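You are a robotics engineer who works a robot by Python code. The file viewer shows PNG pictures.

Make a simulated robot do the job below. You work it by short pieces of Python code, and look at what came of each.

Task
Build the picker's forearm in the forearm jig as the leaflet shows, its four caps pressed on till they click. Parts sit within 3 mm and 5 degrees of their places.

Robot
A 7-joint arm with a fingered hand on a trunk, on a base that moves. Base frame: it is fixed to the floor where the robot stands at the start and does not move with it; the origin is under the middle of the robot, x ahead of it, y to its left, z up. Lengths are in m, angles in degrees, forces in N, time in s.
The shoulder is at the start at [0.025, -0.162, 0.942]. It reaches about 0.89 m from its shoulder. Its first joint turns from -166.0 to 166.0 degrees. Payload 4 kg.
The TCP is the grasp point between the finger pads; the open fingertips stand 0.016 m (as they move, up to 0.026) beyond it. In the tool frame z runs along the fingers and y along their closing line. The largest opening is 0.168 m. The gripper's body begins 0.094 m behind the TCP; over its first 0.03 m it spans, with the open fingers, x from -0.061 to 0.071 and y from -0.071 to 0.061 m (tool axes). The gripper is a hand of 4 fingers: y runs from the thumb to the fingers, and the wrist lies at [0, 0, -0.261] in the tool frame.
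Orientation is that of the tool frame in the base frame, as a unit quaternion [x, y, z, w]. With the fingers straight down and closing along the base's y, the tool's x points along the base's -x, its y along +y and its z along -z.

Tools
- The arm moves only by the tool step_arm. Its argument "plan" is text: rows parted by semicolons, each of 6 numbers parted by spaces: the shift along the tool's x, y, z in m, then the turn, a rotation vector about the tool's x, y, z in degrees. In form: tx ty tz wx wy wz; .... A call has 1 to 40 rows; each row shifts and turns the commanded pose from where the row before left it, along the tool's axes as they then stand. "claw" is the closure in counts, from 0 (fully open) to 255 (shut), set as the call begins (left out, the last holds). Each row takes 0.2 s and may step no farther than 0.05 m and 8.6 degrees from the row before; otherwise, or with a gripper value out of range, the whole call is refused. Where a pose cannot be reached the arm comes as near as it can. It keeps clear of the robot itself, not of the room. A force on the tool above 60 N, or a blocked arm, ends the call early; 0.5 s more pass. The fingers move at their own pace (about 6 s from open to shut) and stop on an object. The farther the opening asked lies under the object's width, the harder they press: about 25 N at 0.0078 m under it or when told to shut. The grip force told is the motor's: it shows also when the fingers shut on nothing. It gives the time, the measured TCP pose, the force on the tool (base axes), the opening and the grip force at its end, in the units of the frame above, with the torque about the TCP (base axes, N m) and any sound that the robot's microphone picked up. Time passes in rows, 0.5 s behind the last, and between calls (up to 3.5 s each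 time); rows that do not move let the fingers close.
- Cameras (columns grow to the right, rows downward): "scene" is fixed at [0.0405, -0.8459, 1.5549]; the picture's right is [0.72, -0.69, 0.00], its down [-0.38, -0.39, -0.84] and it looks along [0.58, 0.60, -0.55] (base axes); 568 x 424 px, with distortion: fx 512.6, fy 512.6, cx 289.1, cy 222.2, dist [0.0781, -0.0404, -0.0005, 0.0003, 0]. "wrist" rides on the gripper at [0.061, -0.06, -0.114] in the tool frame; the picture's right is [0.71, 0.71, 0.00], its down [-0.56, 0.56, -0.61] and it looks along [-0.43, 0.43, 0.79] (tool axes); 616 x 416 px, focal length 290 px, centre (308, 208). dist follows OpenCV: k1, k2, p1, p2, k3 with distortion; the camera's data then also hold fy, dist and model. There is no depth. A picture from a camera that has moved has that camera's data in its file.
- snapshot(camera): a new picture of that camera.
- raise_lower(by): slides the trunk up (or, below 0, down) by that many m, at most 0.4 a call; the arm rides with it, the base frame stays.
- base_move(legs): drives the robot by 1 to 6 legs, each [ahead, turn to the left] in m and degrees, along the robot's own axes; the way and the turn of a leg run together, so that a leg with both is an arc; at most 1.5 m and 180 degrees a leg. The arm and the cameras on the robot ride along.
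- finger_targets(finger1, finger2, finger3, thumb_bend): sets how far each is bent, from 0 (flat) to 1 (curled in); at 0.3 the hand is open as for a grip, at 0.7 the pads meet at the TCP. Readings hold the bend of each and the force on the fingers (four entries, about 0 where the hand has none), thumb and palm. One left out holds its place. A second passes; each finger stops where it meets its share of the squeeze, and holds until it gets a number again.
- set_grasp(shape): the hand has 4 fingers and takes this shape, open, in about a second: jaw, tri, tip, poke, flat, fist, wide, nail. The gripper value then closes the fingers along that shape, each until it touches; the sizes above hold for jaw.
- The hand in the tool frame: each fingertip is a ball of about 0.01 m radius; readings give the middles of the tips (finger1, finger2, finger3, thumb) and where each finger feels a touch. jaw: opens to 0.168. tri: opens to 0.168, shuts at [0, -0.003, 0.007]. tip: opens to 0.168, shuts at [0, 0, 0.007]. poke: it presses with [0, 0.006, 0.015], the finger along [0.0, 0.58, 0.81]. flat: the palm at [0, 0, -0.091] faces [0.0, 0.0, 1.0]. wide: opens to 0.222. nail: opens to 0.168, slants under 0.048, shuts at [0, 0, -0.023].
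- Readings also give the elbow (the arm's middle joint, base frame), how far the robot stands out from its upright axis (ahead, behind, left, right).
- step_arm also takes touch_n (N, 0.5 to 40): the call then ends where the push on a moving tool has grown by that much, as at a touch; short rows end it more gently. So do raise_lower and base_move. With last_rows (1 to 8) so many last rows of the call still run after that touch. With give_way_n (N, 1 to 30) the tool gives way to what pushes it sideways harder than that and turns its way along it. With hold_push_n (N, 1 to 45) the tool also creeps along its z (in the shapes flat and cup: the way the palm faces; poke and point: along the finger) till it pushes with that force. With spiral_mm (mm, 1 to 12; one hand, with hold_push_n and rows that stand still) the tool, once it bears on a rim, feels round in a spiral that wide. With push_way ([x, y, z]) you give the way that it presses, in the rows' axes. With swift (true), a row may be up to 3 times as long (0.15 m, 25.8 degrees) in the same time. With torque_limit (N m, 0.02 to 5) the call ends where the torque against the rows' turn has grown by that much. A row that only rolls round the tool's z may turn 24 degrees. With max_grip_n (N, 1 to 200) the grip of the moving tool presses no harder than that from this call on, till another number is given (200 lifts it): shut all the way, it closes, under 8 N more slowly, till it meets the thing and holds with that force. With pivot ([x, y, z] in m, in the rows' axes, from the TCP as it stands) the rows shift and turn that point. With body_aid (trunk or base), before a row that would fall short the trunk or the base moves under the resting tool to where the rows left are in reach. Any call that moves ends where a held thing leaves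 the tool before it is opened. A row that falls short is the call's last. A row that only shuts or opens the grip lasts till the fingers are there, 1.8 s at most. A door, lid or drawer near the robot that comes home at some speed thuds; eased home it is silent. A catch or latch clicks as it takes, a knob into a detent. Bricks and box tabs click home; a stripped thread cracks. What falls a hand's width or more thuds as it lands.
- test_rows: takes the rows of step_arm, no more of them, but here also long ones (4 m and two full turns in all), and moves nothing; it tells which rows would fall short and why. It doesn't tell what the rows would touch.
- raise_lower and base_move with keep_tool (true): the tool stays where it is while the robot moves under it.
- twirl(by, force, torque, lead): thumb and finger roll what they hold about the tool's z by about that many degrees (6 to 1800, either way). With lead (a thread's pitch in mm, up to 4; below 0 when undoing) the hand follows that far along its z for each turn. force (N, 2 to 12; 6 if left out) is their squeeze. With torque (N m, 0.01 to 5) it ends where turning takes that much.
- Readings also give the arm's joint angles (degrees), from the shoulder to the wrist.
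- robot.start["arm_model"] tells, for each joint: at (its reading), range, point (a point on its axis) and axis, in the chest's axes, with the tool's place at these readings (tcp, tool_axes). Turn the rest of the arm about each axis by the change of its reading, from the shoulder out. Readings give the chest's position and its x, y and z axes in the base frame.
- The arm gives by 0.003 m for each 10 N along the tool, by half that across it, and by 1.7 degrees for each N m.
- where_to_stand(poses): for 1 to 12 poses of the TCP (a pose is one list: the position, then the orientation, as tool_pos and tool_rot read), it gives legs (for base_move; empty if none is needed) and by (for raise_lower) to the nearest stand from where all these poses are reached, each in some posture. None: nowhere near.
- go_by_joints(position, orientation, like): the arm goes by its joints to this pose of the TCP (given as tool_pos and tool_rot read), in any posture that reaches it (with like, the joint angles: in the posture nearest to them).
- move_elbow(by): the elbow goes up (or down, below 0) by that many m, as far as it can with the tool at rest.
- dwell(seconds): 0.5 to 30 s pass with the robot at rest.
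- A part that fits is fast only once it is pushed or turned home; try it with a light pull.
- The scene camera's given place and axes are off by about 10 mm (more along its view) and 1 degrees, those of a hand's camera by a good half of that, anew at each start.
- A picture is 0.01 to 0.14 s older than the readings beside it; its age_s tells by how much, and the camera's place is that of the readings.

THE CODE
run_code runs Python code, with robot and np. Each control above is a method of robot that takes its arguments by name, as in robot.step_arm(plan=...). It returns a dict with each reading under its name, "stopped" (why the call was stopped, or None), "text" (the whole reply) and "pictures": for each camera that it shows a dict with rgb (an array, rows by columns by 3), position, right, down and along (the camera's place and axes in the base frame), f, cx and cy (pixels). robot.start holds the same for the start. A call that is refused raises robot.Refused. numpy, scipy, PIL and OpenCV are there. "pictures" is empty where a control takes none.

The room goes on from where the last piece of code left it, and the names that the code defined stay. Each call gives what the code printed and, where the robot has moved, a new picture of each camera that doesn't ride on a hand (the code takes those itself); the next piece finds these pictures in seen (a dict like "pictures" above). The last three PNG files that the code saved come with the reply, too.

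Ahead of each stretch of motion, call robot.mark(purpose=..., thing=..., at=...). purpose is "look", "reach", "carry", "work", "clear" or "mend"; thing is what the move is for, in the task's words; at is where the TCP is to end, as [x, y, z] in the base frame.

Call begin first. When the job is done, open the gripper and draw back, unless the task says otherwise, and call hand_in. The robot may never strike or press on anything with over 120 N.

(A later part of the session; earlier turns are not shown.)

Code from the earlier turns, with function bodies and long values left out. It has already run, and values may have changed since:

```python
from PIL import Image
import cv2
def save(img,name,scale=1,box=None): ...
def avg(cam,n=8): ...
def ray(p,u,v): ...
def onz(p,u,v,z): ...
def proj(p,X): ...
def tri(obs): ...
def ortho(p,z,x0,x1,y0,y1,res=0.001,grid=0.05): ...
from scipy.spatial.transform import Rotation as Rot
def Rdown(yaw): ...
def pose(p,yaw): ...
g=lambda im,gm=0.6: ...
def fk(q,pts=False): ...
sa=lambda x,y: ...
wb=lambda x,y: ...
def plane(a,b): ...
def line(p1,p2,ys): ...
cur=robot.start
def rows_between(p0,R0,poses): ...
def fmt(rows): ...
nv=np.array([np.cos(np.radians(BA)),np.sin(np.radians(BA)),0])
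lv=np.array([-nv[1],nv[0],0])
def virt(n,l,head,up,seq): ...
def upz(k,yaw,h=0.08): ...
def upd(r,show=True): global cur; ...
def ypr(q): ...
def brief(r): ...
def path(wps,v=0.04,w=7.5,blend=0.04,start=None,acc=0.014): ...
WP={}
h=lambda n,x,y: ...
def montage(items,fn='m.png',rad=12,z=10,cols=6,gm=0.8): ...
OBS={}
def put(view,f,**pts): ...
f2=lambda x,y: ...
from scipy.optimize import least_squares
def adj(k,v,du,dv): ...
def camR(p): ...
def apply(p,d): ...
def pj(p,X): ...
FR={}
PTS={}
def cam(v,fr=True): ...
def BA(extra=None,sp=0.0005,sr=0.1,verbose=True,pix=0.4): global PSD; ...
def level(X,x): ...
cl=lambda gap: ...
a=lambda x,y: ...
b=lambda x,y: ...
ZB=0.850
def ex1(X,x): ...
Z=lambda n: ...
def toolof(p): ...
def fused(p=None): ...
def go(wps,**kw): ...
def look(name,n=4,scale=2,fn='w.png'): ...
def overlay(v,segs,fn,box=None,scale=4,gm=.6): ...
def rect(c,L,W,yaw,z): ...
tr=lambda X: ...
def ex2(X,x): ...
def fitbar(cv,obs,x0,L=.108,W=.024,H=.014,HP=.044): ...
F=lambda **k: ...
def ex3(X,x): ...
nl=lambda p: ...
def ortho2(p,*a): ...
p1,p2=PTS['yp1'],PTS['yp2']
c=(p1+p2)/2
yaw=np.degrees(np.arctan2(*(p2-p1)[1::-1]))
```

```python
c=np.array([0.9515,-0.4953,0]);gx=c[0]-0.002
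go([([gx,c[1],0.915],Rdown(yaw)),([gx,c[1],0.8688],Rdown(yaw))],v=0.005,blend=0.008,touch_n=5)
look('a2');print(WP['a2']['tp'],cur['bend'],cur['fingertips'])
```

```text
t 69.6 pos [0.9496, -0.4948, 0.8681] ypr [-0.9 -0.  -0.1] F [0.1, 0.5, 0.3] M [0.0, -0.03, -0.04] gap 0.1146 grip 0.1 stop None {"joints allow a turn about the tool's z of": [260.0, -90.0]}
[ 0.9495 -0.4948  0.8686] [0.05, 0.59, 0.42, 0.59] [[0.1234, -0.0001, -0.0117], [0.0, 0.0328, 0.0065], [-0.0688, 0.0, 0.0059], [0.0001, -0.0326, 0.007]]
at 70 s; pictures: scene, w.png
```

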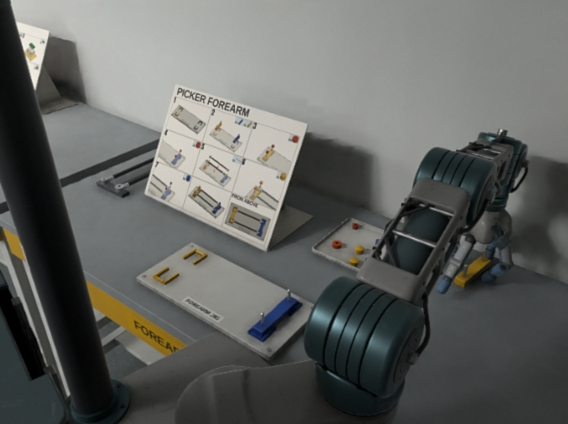

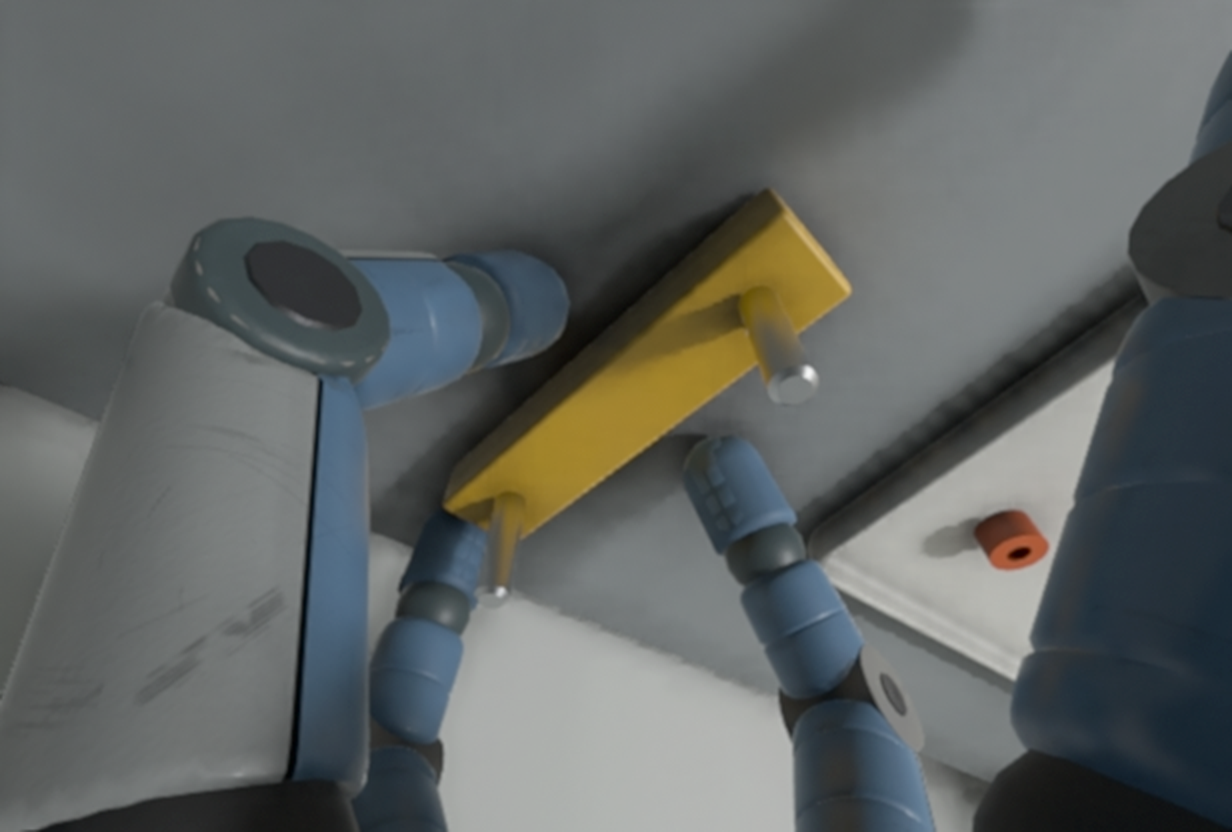

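```python
upd(robot.finger_targets(finger2=0.72,thumb_bend=0.72));print(cur['bend'],cur['fingertips'],cur['finger forces'])
if min(cur['finger forces'][1],cur['finger forces'][4])<5:
    upd(robot.dwell(seconds=0.8));print(cur['bend'],cur['fingertips'],cur['finger forces'])
look('a3')
save(g(ortho(cam('w1'),PTS['cYn'][2],0.42,0.58,-0.11,0.02,0.0002,0.01)),'a.png')
```

```text
t 70.8 pos [0.9484, -0.4958, 0.8721] ypr [-0.9 -0.2 -0.3] F [0.4, -2.1, 5.9] M [-0.16, 0.0, 0.02] gap 0.1119 grip 3.8 stop None {'mean force': [0.16, -1.55, 3.29], 'touch': [None, [0.0002, 0.0143, 0.009], None, [0.0011, -0.0175, 0.0198]]}
[0.05, 0.63, 0.42, 0.69] [[0.1234, -0.0001, -0.0117], [-0.0001, 0.0225, 0.0094], [-0.0688, 0.0, 0.0059], [0.0004, -0.0179, 0.0104]] [0.1, 1.4, 0.0, 0.0, 6.8, 0.0]
t 71.6 pos [0.9484, -0.4954, 0.8722] ypr [-0.8 -0.1 -0.3] F [-0.2, -0.7, 6.1] M [-0.1, 0.02, 0.01] gap 0.112 grip 5.2 stop None {'mean force': [0.22, -1.45, 6.2], 'touch': [None, [-0.0004, 0.0146, 0.0096], None, [0.0013, -0.0159, 0.0183]]}
[0.05, 0.63, 0.42, 0.69] [[0.1234, -0.0001, -0.0117], [0.0001, 0.0216, 0.0105], [-0.0688, 0.0, 0.0059], [-0.0001, -0.0176, 0.0108]] [0.0, 3.0, 0.0, 0.0, 7.1, 0.0]
at 72 s; pictures: scene, w.png, a.png
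```

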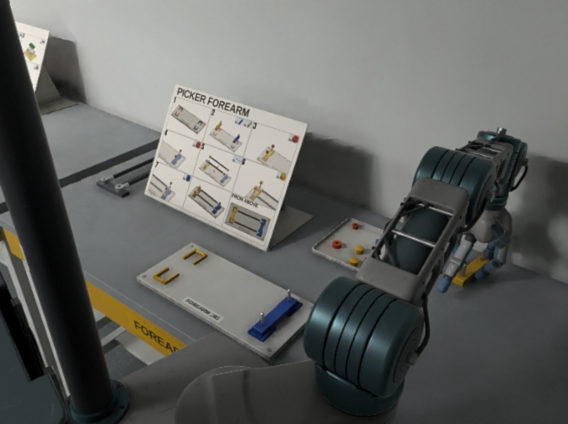

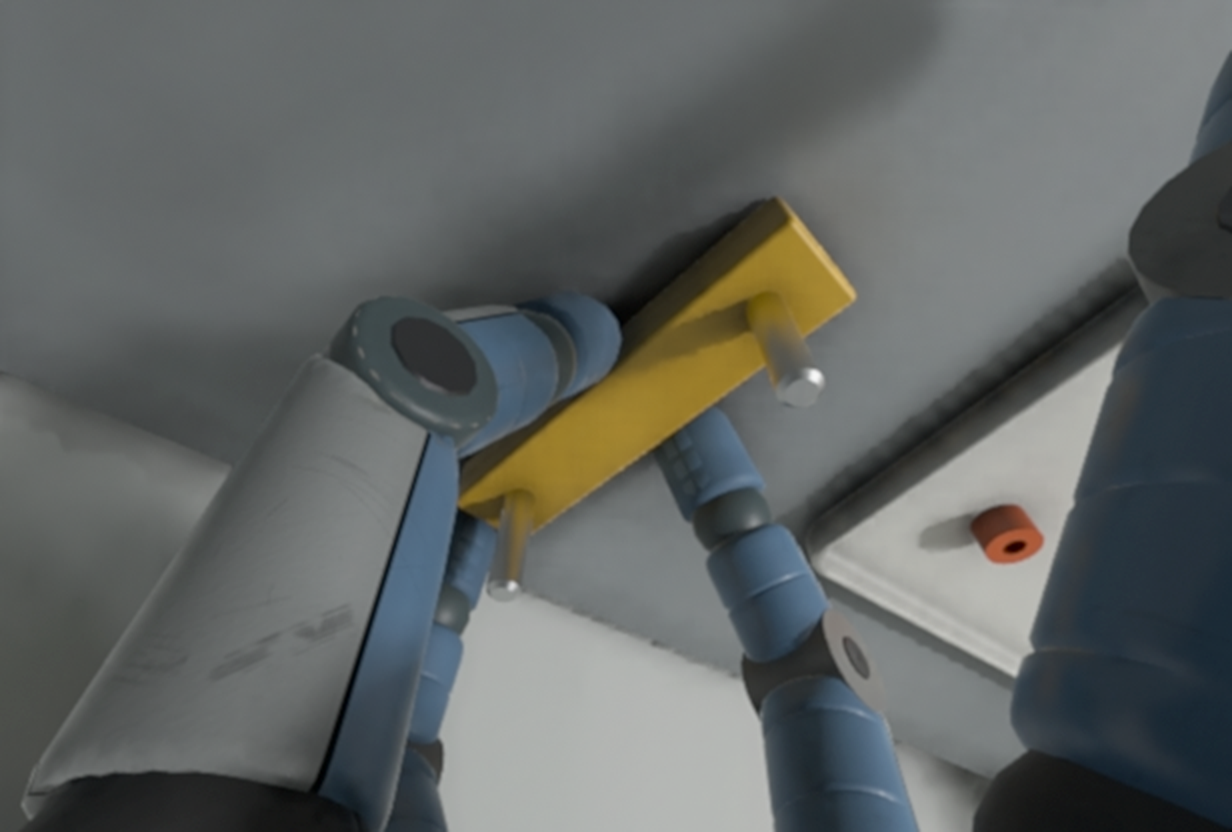

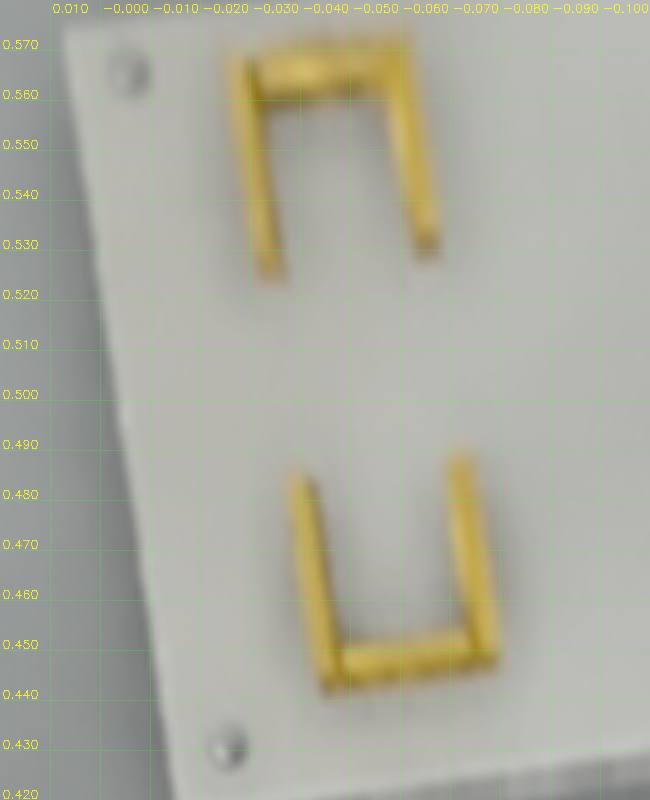

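```python
JY=np.array([0.5025,-0.0535,0.8615])
robot.mark(purpose='carry',thing='yellow bar',at=[JY[0],JY[1],0.883])
t,R=fused()
go([(t+[-0.002,0,0.012],R)],v=0.006,acc=0.003)
print(cur['bend'],cur['fingertips'],cur['finger forces']);look('a4');
```

```text
t 72.8 pos [0.9473, -0.4942, 0.8813] ypr [-0.7 -0.1 -0.1] F [-0.1, 1.5, -1.3] M [0.03, 0.01, -0.03] gap 0.112 grip 3.5 stop None {'touch': [None, [-0.0008, 0.0153, 0.0112], None, [-0.0001, -0.0088, 0.0112]], "joints allow a turn about the tool's z of": [260.0, -90.0]}
[0.05, 0.63, 0.42, 0.7] [[0.1234, -0.0001, -0.0117], [0.0001, 0.0216, 0.0105], [-0.0688, 0.0, 0.0059], [0.0004, -0.017, 0.0112]] [0.0, 3.2, 0.0, 0.0, 3.1, 0.1]
at 73 s; pictures: scene, w.png
```

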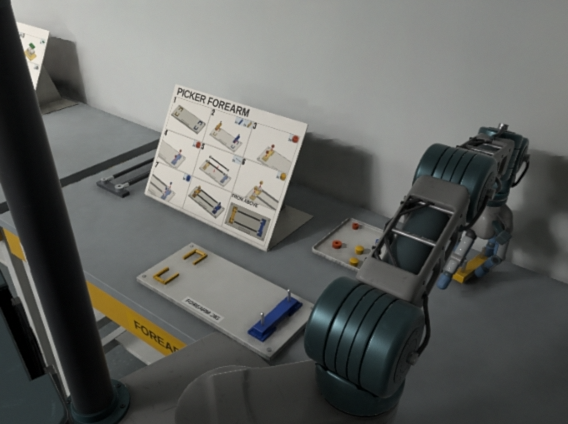

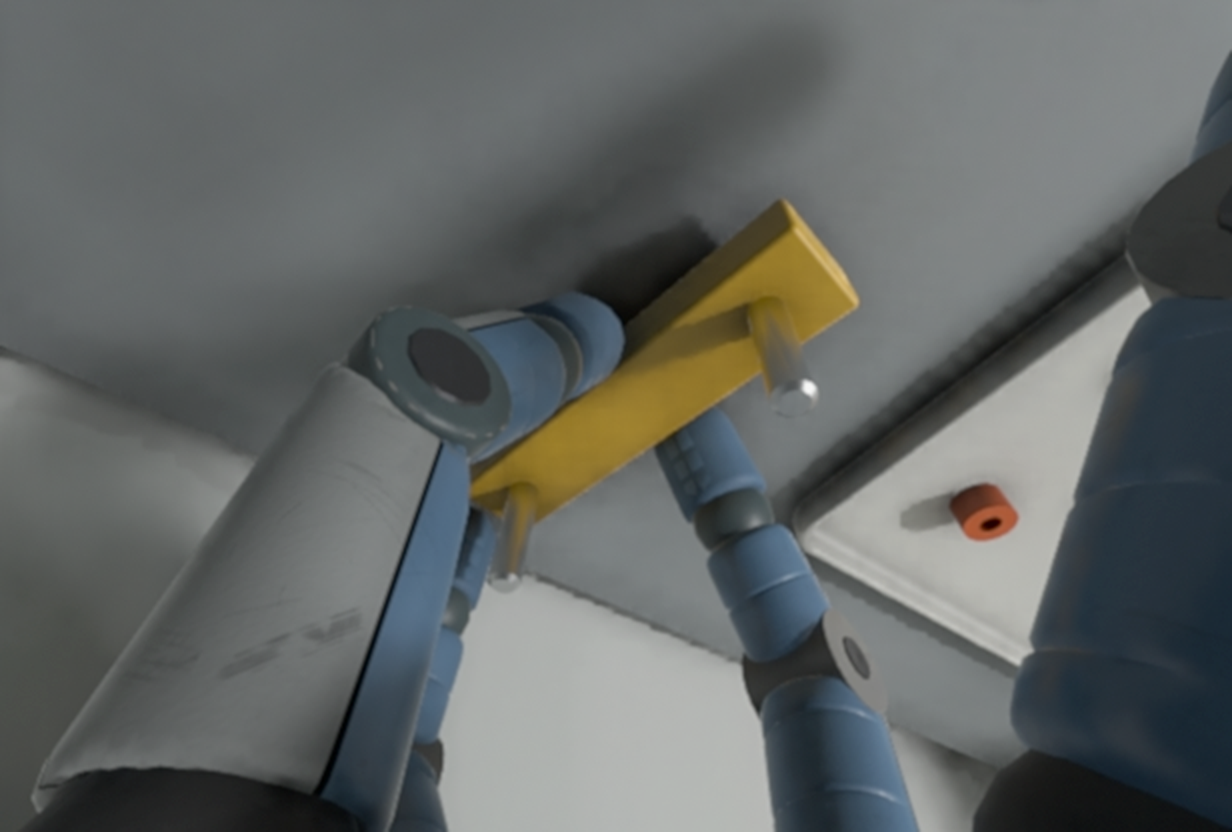

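```python
t,R=fused()
go([(t+[-0.055,0,0.002],R)],v=0.02,acc=0.007)
print(cur['bend'],cur['finger forces'])
t,R=fused()
go([(t+[-0.02,0,0.003],R)],v=0.004,acc=0.004,claw=255,max_grip_n=15)
print(cur['bend'],cur['fingertips'],cur['finger forces']);look('a5');
```

```text
t 74.2 pos [0.8924, -0.495, 0.8836] ypr [-0.9  0.2  0.2] F [-0.3, -0.4, -1.8] M [-0.02, 0.01, -0.02] gap 0.112 grip 4.0 stop None {'touch': [None, [0.0011, 0.0148, 0.011], None, [0.0004, -0.0092, 0.0112]], "joints allow a turn about the tool's z of": [250.0, -90.0]}
[0.05, 0.63, 0.42, 0.7] [0.0, 3.1, 0.0, 0.0, 3.2, 0.0]
t 75.8 pos [0.8702, -0.4959, 0.886] ypr [-0.9  0.2  0.2] F [0.3, 0.1, -0.3] M [-0.01, 0.04, 0.04] gap 0.0008 grip 15.6 stop None {'touch': [None, [0.0001, 0.0156, 0.0097], None, [-0.0001, -0.0088, 0.0103]], "joints allow a turn about the tool's z of": [250.0, -100.0]}
[0.25, 0.63, 0.27, 0.7] [[0.1002, 0.0002, 0.0038], [-0.0003, 0.023, 0.01], [-0.0988, 0.0, 0.0048], [0.0006, -0.0136, 0.0104]] [0.0, 20.6, 0.0, 0.1, 20.4, 0.1]
at 76 s; pictures: scene, w.png
```

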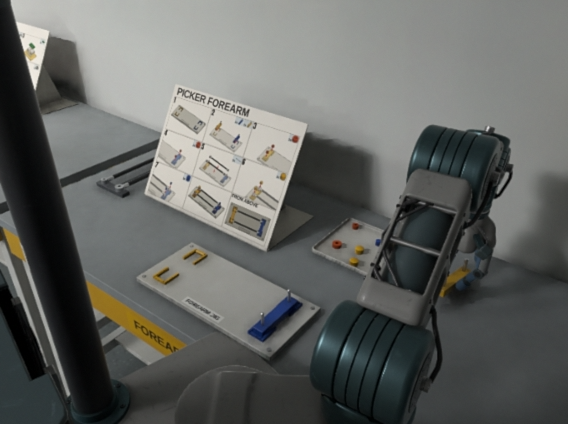

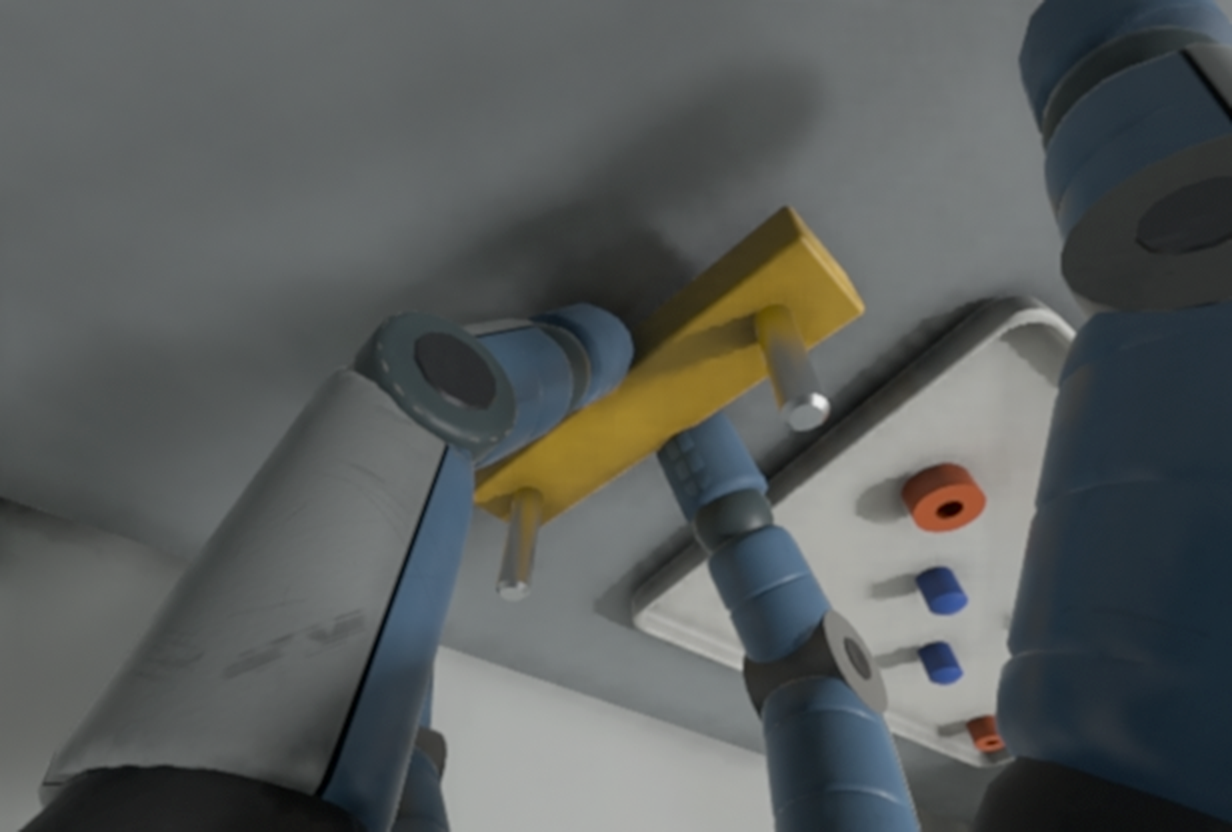

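```python
from scipy.ndimage import map_coordinates, gaussian_filter1d
def seg(a,b,n=12,t0=0.06,t1=0.94):
    a=np.array(a,float);b=np.array(b,float);t=np.linspace(t0,t1,n)[:,None];return np.hstack([a+(b-a)*t,np.tile((b-a)/np.linalg.norm(b-a),(n,1))])
def xf(E,R,t): return np.hstack([R.apply(E[:,:3])+t,R.apply(E[:,3:])])
def find_edges(cv,E,rad,mask=None,thr=2.0):
    uv=pj(cv,E[:,:3]).reshape(-1,2);d=pj(cv,E[:,:3]+1e-4*E[:,3:]).reshape(-1,2)-uv;d/=np.linalg.norm(d,axis=1)[:,None]+1e-12;n=np.stack([-d[:,1],d[:,0]],1)
    s=np.arange(-rad-1.5,rad+1.51,.25);im=cv['rgb'].astype(float);prof=0
    for o in(-.7,0,.7):
        Q=uv[:,None]+n[:,None]*s[None,:,None]+d[:,None]*o
        prof=prof+np.stack([map_coordinates(im[...,k],[Q[...,1],Q[...,0]],order=1,mode='nearest') for k in range(3)],-1)/3
    G=np.linalg.norm(gaussian_filter1d(prof,2.2,axis=1,order=1),axis=2)*4
    pk=(G>=np.roll(G,1,1))&(G>=np.roll(G,-1,1))&(np.abs(s)<=rad)[None]
    sc=np.where(pk,G**.5*np.exp(-.5*(s/rad)**2)[None],0);i=np.clip(sc.argmax(1),1,len(s)-2);r=np.arange(len(i))
    a,b,c_=G[r,i-1],G[r,i],G[r,i+1];off=s[i]+.25*np.clip(.5*(a-c_)/(a-2*b+c_-1e-9),-1,1)
    ok=(sc.max(1)>0)&(b>thr)&(uv[:,0]>2)&(uv[:,1]>2)&(uv[:,0]<im.shape[1]-3)&(uv[:,1]<im.shape[0]-3)&((E[:,:3]-cv['position'])@cv['along']>0)
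    if mask is not None: ok&=~mask[np.clip(uv[:,1].round().astype(int),0,im.shape[0]-1),np.clip(uv[:,0].round().astype(int),0,im.shape[1]-1)]
    return uv+n*off[:,None],n,ok
def fingermask(cv,grow=3):
    im=cv2.GaussianBlur(cv['rgb'],(0,0),1).astype(float);r,g_,b=im[...,0],im[...,1],im[...,2]
    m=((b-r)/(b+5)>.25)&((g_-r)>.33*(b-r))
    m=cv2.morphologyEx(m.astype(np.uint8),cv2.MORPH_OPEN,np.ones((5,5),np.uint8))
    return cv2.dilate(m,np.ones((2*grow+1,)*2,np.uint8))>0
def efit(cv,model,x0,xs,rads=(4,2,1.2),prior=None,mask='f',draw=None,box=None,scale=4,gm=.6):
    mk=fingermask(cv) if isinstance(mask,str) else mask;x=np.array(x0,float)
    for rad in rads:
        q,n,ok=find_edges(cv,model(x),rad,mk)
        def res(x):
            r=(((pj(cv,model(x)[:,:3]).reshape(-1,2)-q)*n).sum(1))[ok]
            return np.r_[r,prior(x)] if prior else r
        s=least_squares(res,x,x_scale=xs,loss='cauchy',f_scale=max(.35,rad/3));x=s.x
    r=s.fun[:ok.sum()];inl=np.abs(r)<.7
    sd=np.sqrt(np.diag(np.linalg.pinv(s.jac.T@s.jac)))*.4
    if draw:
        uv=pj(cv,model(x)[:,:3]).reshape(-1,2)
        if box is None:
            lo=np.maximum(uv[ok].min(0)-15,0).astype(int);hi=np.minimum(uv[ok].max(0)+15,cv['rgb'].shape[1::-1]).astype(int);box=(*lo,*hi);scale=min(12,int(900/max(hi-lo))) or 1
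        im=np.array(Image.fromarray(g(cv['rgb'],gm)).crop(box).resize(((box[2]-box[0])*scale,(box[3]-box[1])*scale),Image.BICUBIC))
        st=np.zeros(len(uv),int);st[np.where(ok)[0]]=np.where(inl,2,1)
        for p_,k in zip(uv,st): cv2.circle(im,tuple(np.round(((p_+.5-box[:2])*scale-.5)*16).astype(int)),20,[(255,0,255),(255,0,0),(0,255,0)][k],-1,cv2.LINE_AA,4)
        save(im,draw)
    return x,dict(n=int(ok.sum()),inl=int(inl.sum()),rms=round(float(np.sqrt((r[inl]**2).mean())),2),sd=sd)
def cylsil(o,c,ax,r,z0,z1,n=8):
    v=c-o;v=v-(v@ax)*ax;D=np.linalg.norm(v);v/=D;w=np.cross(ax,v);a=np.arcsin(min(r/D,.99));out=[]
    for sg in(1,-1):
        e=r*(sg*w*np.cos(a)-v*np.sin(a));out.append(seg(c+e+ax*z0,c+e+ax*z1,n))
    return np.vstack(out)
def circ(o,c,ax,r,a0=-180,a1=180,n=24):
    """angle 0 points away from the camera"""
    v=c-o;v=v-(v@ax)*ax;v/=np.linalg.norm(v);w=np.cross(ax,v);a=np.radians(a0+(a1-a0)*(np.arange(n)+.5)/n)[:,None]
    return np.hstack([c+r*(v*np.cos(a)+w*np.sin(a)),-v*np.sin(a)+w*np.cos(a)])
def barmodel(cv,rp,L=.1075,W=.0235,H=.0138):
    E=np.vstack([seg([-L/2,W/2,H],[L/2,W/2,H],30,.02,.98),seg([-L/2,-W/2,.0002],[L/2,-W/2,.0002],30,.02,.98),seg([L/2,-W/2,H],[L/2,W/2,H],8),seg([-L/2,-W/2,.0002],[-L/2,W/2,.0002],10)])
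    def m(x):
        R=Rot.from_euler('ZYX',x[3:6],degrees=True);ax=R.apply([0,0,1])
        return np.vstack([xf(E,R,x[:3])]+[cylsil(cv['position'],x[:3]+R.apply([s*.04,0,0]),ax,rp,.015,.042,12) for s in(-1,1)])
    return m
cv=cam('a2',False)
x,i=efit(cv,barmodel(cv,.004),[.9515,-.4953,.85,-.9,0,0],[.001]*3+[1]*3,draw='a.png');print(x,i)
cv=cam('a5',False)
x0,e=fitbar(cv,F(p1=(806,411),p2=(513,590),c1=(787,205),c3=(866,311),c2=(800,238)),[.87,-.49,.865,-3,0,0]);print(x0,e)
xb,i=efit(cv,barmodel(cv,.004),x0,[.001]*3+[1]*3,draw='b.png');print(xb,i)
```

```text
[ 0.9509 -0.4977  0.8536  0.1116  1.6818 -2.6998] {'n': 102, 'inl': 92, 'rms': 0.31, 'sd': array([0.0001, 0.0002, 0.0003, 0.0884, 0.1614, 0.4588])}
[ 0.8729 -0.4903  0.864  -1.2127  3.5685 -0.642 ] [ 0.2  0.3  0.4 -0.2 -0.5  0.4 -0.1  1.6  0.1 -1.9 -0.3]
[ 0.8727 -0.492   0.8654 -1.1371  4.2548 -3.2264] {'n': 90, 'inl': 79, 'rms': 0.33, 'sd': array([0.0001, 0.0002, 0.0003, 0.0948, 0.1778, 0.5004])}
at 76 s; pictures: a.png, b.png
```

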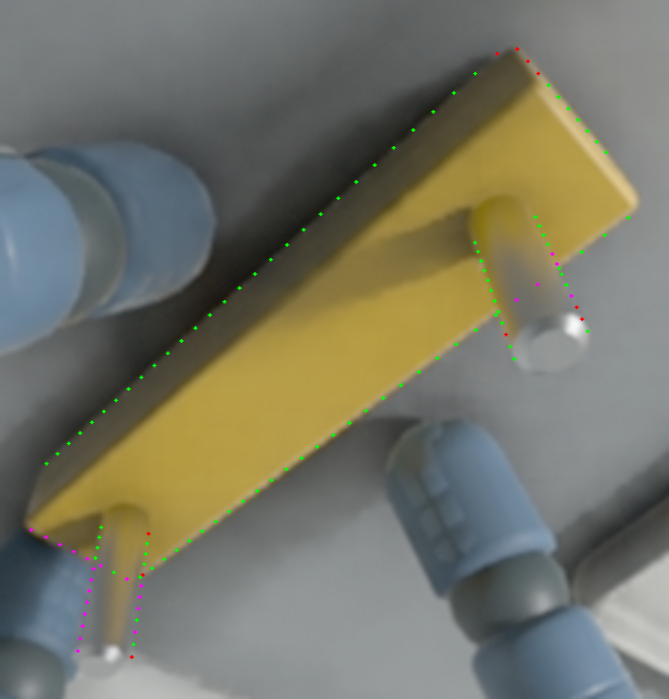

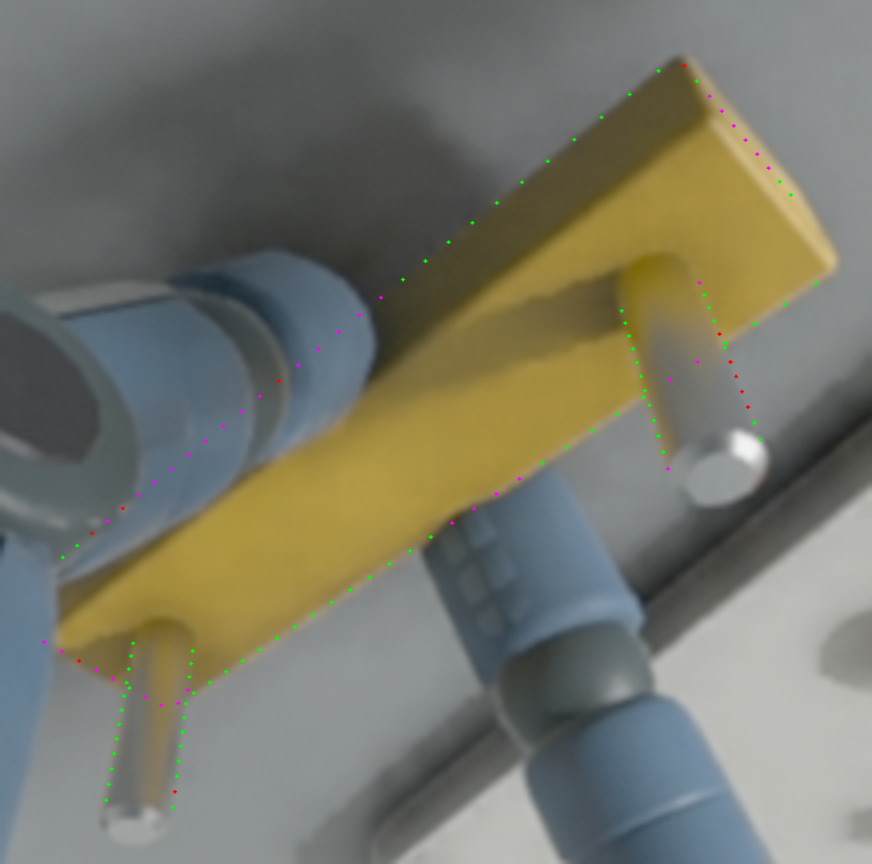

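```python
def barE(cv,x,d):
    L,W,H,rp,HP,sp=d
    E=np.vstack([seg([-L/2,W/2,H],[L/2,W/2,H],30,.02,.98),seg([-L/2,-W/2,.0002],[L/2,-W/2,.0002],30,.02,.98),seg([L/2,-W/2,H],[L/2,W/2,H],10),seg([-L/2,-W/2,.0002],[-L/2,W/2,.0002],10),seg([-L/2,-W/2,H],[L/2,-W/2,H],30,.02,.98),seg([-L/2,-W/2,H],[-L/2,-W/2,0],6)])
    R=Rot.from_euler('ZYX',x[3:6],degrees=True);ax=R.apply([0,0,1]);o=cv['position']
    out=[xf(E,R,x[:3])]
    for s in(-1,1):
        c=x[:3]+R.apply([s*sp,0,0]);out+=[cylsil(o,c,ax,rp,.015,.042,12),circ(o,c+ax*HP,ax,rp-.001,-60,60,8),circ(o,c+ax*(HP-.001),ax,rp,100,260,8),circ(o,c+ax*H,ax,rp,100,260,8)]
    return np.vstack(out)
cv=cam('a2',False);d0=np.array([.1075,.0235,.0138,.004,.044,.04])
x,i=efit(cv,lambda x:barE(cv,np.r_[x[:4],0,0],np.r_[x[4:9],.04]),np.r_[.9515,-.4953,.85,-.9,d0[:5]],[.001]*3+[1]+[.001]*5,draw='a.png',mask=None,rads=(3,2,1.2));print(x,i)
dY=np.r_[x[4:9],.04]
cv=cam('a5',False);mk=np.zeros((416,616),np.uint8);cv2.fillPoly(mk,[np.array([[0,150],[300,145],[321,175],[310,198],[240,238],[236,416],[0,416]])],1);mkT=mk>0
def inhand(cv,x):
    Rt=Rot.from_quat(cv['tq']);R=Rot.from_euler('ZYX',x[3:6],degrees=True)
    return Rt.inv().apply(x[:3]+R.apply([0,0,.011])-cv['tp'])
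for w in(0,1):
    xb,i=efit(cv,lambda x:barE(cv,x,dY),x0,[.001]*3+[1]*3,draw='b.png',mask=mkT,rads=(3,2,1.2),prior=lambda x:np.repeat(w*(inhand(cv,x)[1]-.0038)/.003,9));print(xb,i,inhand(cv,xb),ypr(cv['tq']))
```

```text
[ 0.9521 -0.4959  0.8488 -0.764   0.1085  0.0231  0.0166  0.004   0.0463] {'n': 190, 'inl': 177, 'rms': 0.25, 'sd': array([0.0001, 0.0001, 0.0002, 0.0396, 0.0002, 0.0001, 0.0002, 0.    ,
       0.0002])}
[ 0.8724 -0.4918  0.8632 -1.014   4.0984 -2.1652] {'n': 152, 'inl': 116, 'rms': 0.31, 'sd': array([0.0001, 0.0001, 0.0001, 0.0859, 0.0978, 0.1904])} [-0.0022  0.004   0.0118] [-0.8597  0.2341  0.1306]
[ 0.8724 -0.4918  0.8632 -1.0161  4.1072 -2.2152] {'n': 152, 'inl': 119, 'rms': 0.33, 'sd': array([0.0001, 0.0001, 0.0001, 0.0852, 0.0965, 0.1889])} [-0.0022  0.0039  0.0118] [-0.8597  0.2341  0.1306]
at 76 s; pictures: a.png, b.png
```

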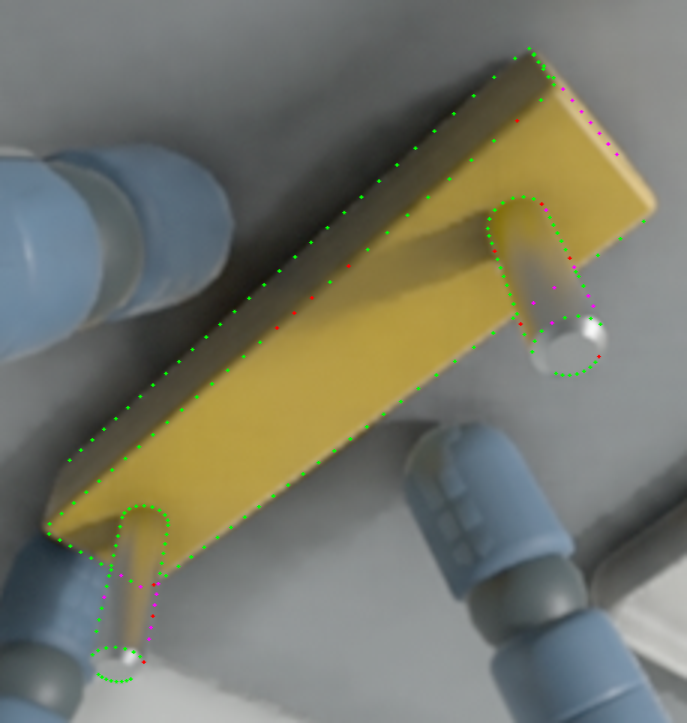

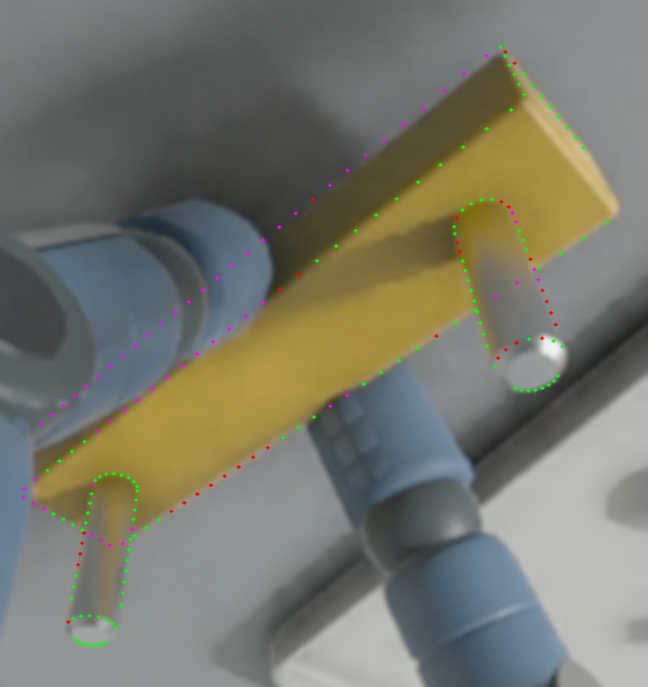

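```python
def tool_for(cv,xb,pos,Rgoal):
    Rt=Rot.from_quat(cv['tq']);Rb=Rot.from_euler('ZYX',xb[3:6],degrees=True);D=Rgoal*Rb.inv()
    return np.array(pos)+D.apply(cv['tp']-xb[:3]),D*Rt
NL=lambda n,l,z:n*nv+l*lv+[0,0,z]
xb[5]=-1.5
tg,Rg=tool_for(cv,xb,[0.5015,-0.0535,0.8755],Rot.from_euler('z',8.4,degrees=True));print(tg,ypr(Rg.as_quat()))
t,R=fused()
go([([t[0]-.02,t[1],0.955],R),(NL(.54,-.33,.96),Rg),([tg[0],tg[1],.94],Rg),(tg,Rg)],v=0.035,acc=0.01,blend=0.06)
look('a6');print(WP['a6']['tp'],cur['joint angles'])
```

```text
[ 0.4992 -0.058   0.898 ] [ 8.4551 -3.8758  1.6228]
t 80.8 pos [0.4998, -0.0564, 0.8968] ypr [ 8.6 -3.9  1.5] F [-1.2, 0.8, -1.2] M [0.02, 0.0, 0.01] gap 0.0011 grip 14.8 stop None {'touch': [None, [-0.0001, 0.0155, 0.0096], None, [0.0005, -0.0084, 0.0102]], "joints allow a turn about the tool's z of": [190.0, -150.0]}
[ 0.4999 -0.0567  0.8972] [7.6, -101.8, 44.1, 75.2, 6.7, 58.1, -17.7]
at 81 s; pictures: scene, w.png
```

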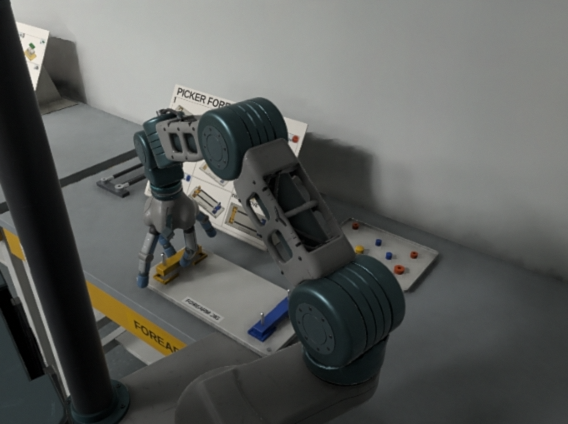

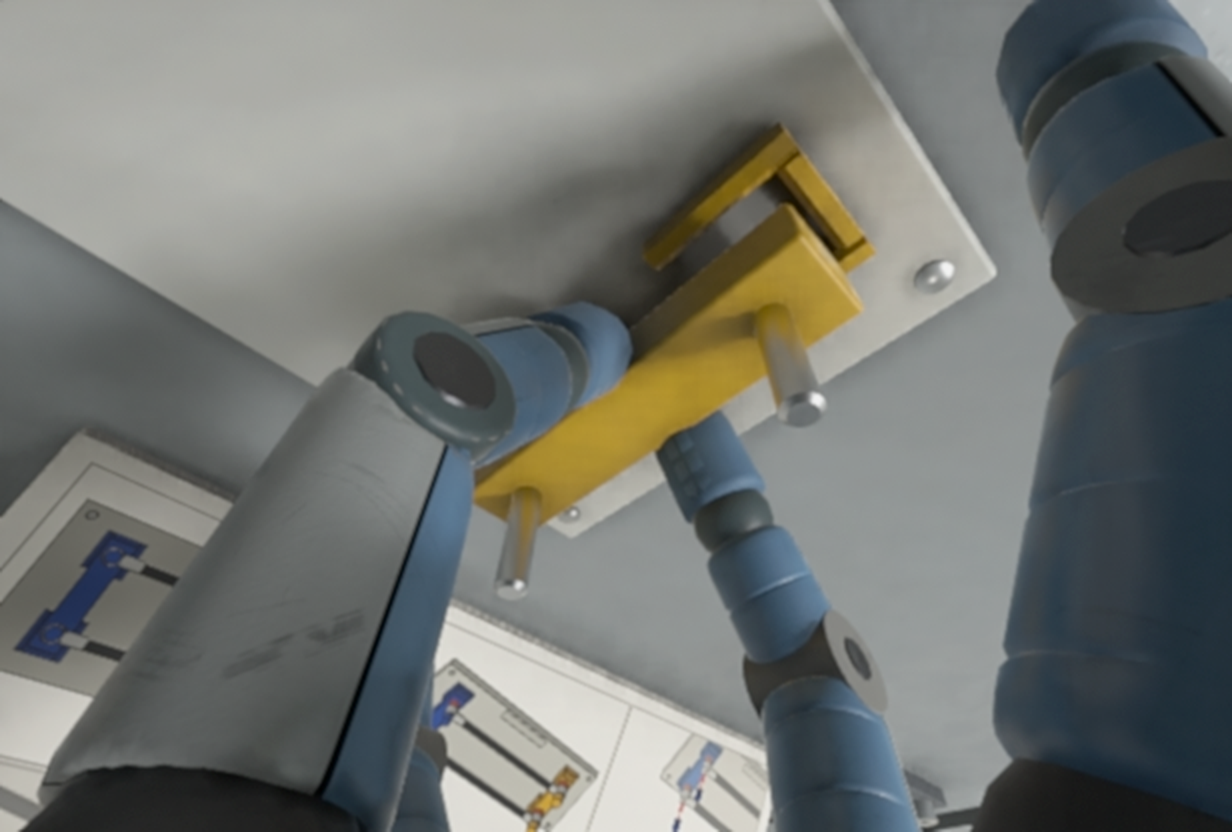

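```python
put('a6',f2,sYn=(935,276),cYn=(998,272),sYf=(570,514),cYf=(572,538))
BA(ex3,verbose=False);print(FR['a6'])
ZJ=PTS['cBn'][2];print(ZJ,PTS['u3'],PTS['Bn'])
cv=cam('a6')
x0=np.array([.502,-.0525,.8747,8.5,0,0])
for H in(.0166,.015):
    d=dY.copy();d[4]-=d[2]-H;d[2]=H;x0[2]=.8747+.0166-H
    xb,i=efit(cv,lambda x:barE(cv,x,d),x0,[.001]*3+[1]*3,draw='b.png',mask=mkT,rads=(4,3,2,1.2));print(xb,nl(xb[:3]),i)
cb=cam('w13');Bc=(PTS['Bn']+PTS['Bf'])/2
for k,uv,z in[('u1',(780,121),ZJ),('u2',(640,249),ZJ),('u3',(877,251),PTS['u3'][2])]:
    y=onz(cv,*f2(*uv),z);b=onz(cb,*OBS[(k,'w13')],z);print(k,nl(y),nl(y-b),nl(y-b+Bc))
for a,b in[('cYn','cBn'),('cYf','cBf'),('sYn','sBn'),('sYf','sBf')]:print(nl(PTS[a]-PTS[b]))
montage([(k,'a6',*f2(*uv)) for k,uv in[('u1',(780,121)),('u2',(640,249)),('u3',(877,251))]]+[(k,'w13',*OBS[(k,'w13')]) for k in('u1','u2','u3')],'c.png',rad=10)
```

```text
wrist [-3.1681 -2.5655 11.3835] [-0.1106 -0.1081  0.247 ] sd [0.5008 0.7023 0.7841] [0.0737 0.0733 0.0725]
scene [ -7.2399 -11.736    8.0915] [-0.2334  1.1527 -0.1911]
[ 0.0001  0.0004 -0.0003 -0.0011  0.0004  0.    ]
0.861048285420472 [ 0.4769 -0.3014  0.8674] [ 0.5014 -0.3164  0.905 ]
[ 0.5021 -0.0517  0.8756  8.6279 -0.0249  0.9613] [ 0.489  -0.1253  0.8756] {'n': 149, 'inl': 120, 'rms': 0.34, 'sd': array([0.0001, 0.0001, 0.0001, 0.0893, 0.0944, 0.1622])}
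[ 0.5021 -0.0526  0.8774  8.8866  0.0458 -0.1775] [ 0.4888 -0.1263  0.8774] {'n': 149, 'inl': 129, 'rms': 0.34, 'sd': array([0.0001, 0.0001, 0.0001, 0.0939, 0.0883, 0.1565])}
u1 [ 0.4274 -0.1452  0.861 ] [0.0007 0.2598 0.    ] [ 0.4897 -0.1276  0.905 ]
u2 [ 0.4683 -0.145   0.861 ] [0.0012 0.2599 0.    ] [ 0.4903 -0.1275  0.905 ]
u3 [ 0.4274 -0.1084  0.8674] [0.0002 0.26   0.    ] [ 0.4893 -0.1274  0.905 ]
[ 0.0009  0.358  -0.0003]
[0.0011 0.3595 0.    ]
[0.0002 0.3357 0.0001]
[ 0.0019  0.3365 -0.0001]
at 81 s; pictures: b.png, c.png
```

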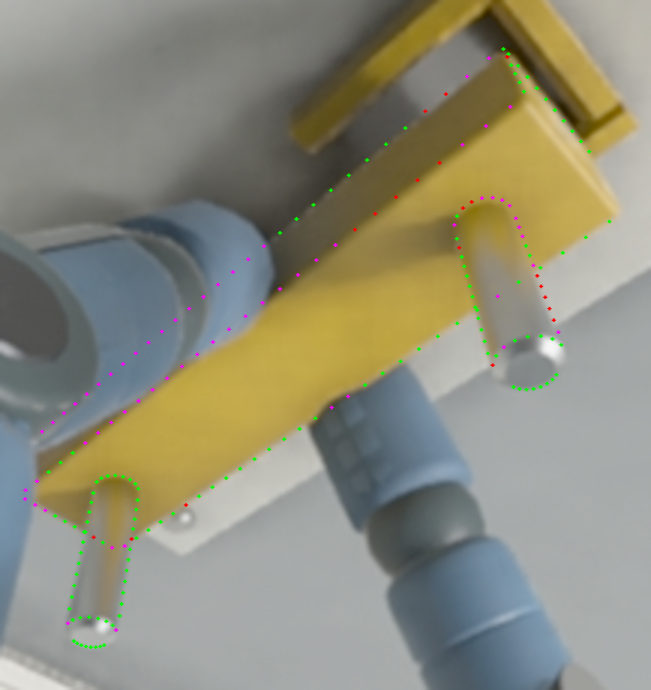

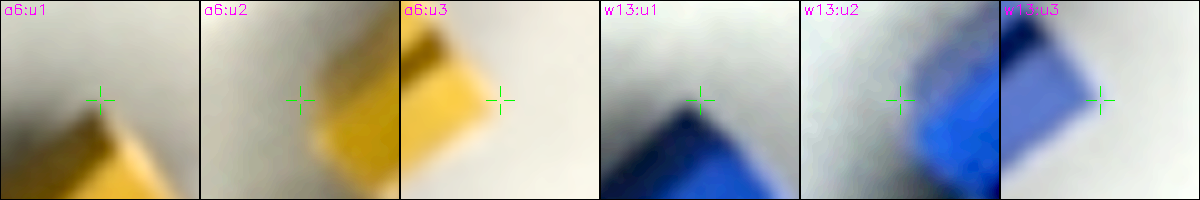

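```python
t,R=fused();tg=t+0.0006*nv-0.0009*lv;Rg=Rot.from_euler('z',-0.5,degrees=True)*R
go([(tg-[0,0,.004],Rg),(tg-[0,0,.020],Rg)],v=0.0018,blend=0.002,touch_n=6)
look('a7');print(WP['a7']['tp'],tg)
```

```text
t 83.2 pos [0.5003, -0.0596, 0.8854] ypr [ 8.  -4.   1.6] F [-0.8, -0.9, 1.3] M [-0.03, -0.01, -0.01] gap 0.0015 grip 14.8 stop stopped in row 10: the force on the tool changed by as much as was asked; the commanded pose now lies on the row's line, as far along as the tool got {'touch': [None, [-0.0001, 0.0157, 0.0096], None, [0.0, -0.0083, 0.0098]], "joints allow a turn about the tool's z of": [190.0, -150.0], 'stopped in row 10': "the force on the tool changed by as much as was asked; the commanded pose now lies on the row's line, as far along as the tool got"}
[ 0.5008 -0.0585  0.8858] [ 0.5006 -0.0575  0.8972]
at 83 s; pictures: scene, w.png
```

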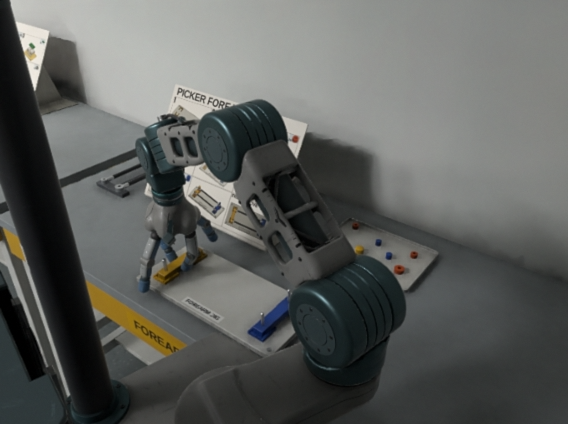

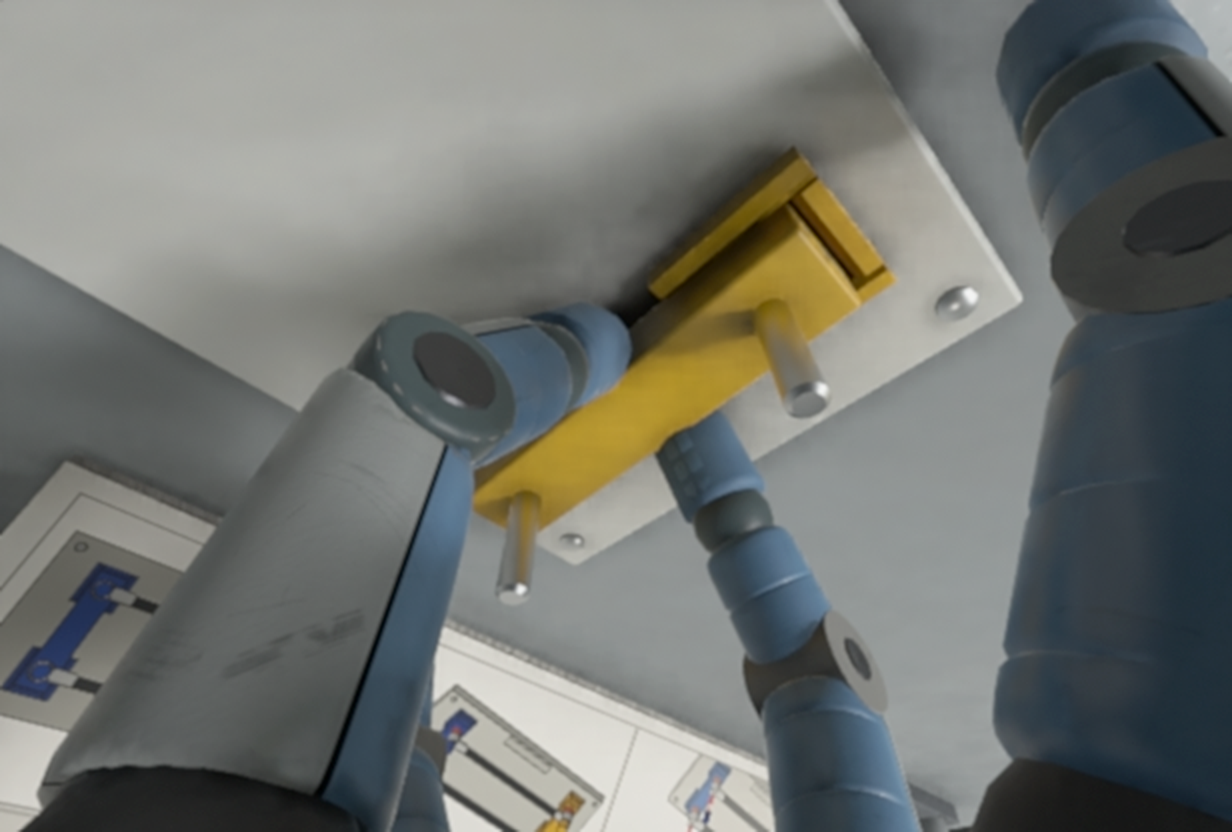

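```python
put('a7',f2,sYn=(957,303),cYn=(1025,299),sYf=(573,541),cYf=(576,566),v1=(793,145),v2=(644,279),v3=(899,281))
put('a6',f2,v1=(780,121),v2=(640,249),v3=(877,251))
def ex4(X,x):
    r=ex3(X,x)
    for a,b in[('v1','u1'),('v2','u2'),('v3','u3')]: r.append((X[a][2]-X[b][2])/.0002)
    return r
BA(ex4,verbose=False);print(FR['a6'],FR['a7'])
d=dY.copy();d[2]=.0143;d[4]=.044
for v in('a6','a7'):
    cv=cam(v);x0=xb.copy();x0[:3]+=cv['position']-cam('a6')['position'] if v=='a7' else 0
    xb,i=efit(cv,lambda x:barE(cv,x,d),x0,[.001]*3+[1]*3,draw='b.png',mask=mkT,rads=(4,3,2,1.2));print(xb,nl(xb[:3]),i)
print(nl(np.mean([PTS[a]-PTS[b] for a,b in[('v1','u1'),('v2','u2'),('v3','u3')]],0)+(PTS['Bn']+PTS['Bf'])/2), nl(PTS['v2']-PTS['v1']),nl(PTS['cYf']-PTS['cYn']),nl(PTS['sYf']-PTS['sYn']))
save(g(WP['a7']['rgb'],.7),'a.png',7,(310,60,460,210))
save(g(avg('scene',8)['rgb'],.6),'c.png',14,(140,230,215,295))
```

```text
wrist [-3.0755 -2.4978 11.3694] [-0.105  -0.1191  0.2424] sd [0.4922 0.6984 0.7786] [0.0727 0.0724 0.0696]
scene [ -7.2733 -11.7647   8.3492] [-0.2355  1.1569 -0.1846]
[-0.0001  0.0007 -0.0001 -0.0005  0.0005  0.    ] [ 0.0004 -0.0001 -0.0005 -0.0014  0.0003 -0.0003]
[ 0.5023 -0.0527  0.8782  9.0046  0.1717 -0.4112] [ 0.489  -0.1264  0.8782] {'n': 148, 'inl': 126, 'rms': 0.31, 'sd': array([0.0001, 0.0001, 0.0001, 0.0833, 0.0825, 0.1264])}
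[ 0.5028 -0.0554  0.8676  8.3981 -1.5464 -2.3518] [ 0.4891 -0.1291  0.8676] {'n': 148, 'inl': 116, 'rms': 0.36, 'sd': array([0.0001, 0.0001, 0.0001, 0.0806, 0.1038, 0.2182])}
[ 0.4901 -0.1273  0.905 ] [ 0.041   0.0004 -0.0004] [0.1595 0.0004 0.0002] [ 0.1364 -0.0002 -0.0001]
at 83 s; pictures: b.png, a.png, c.png
```

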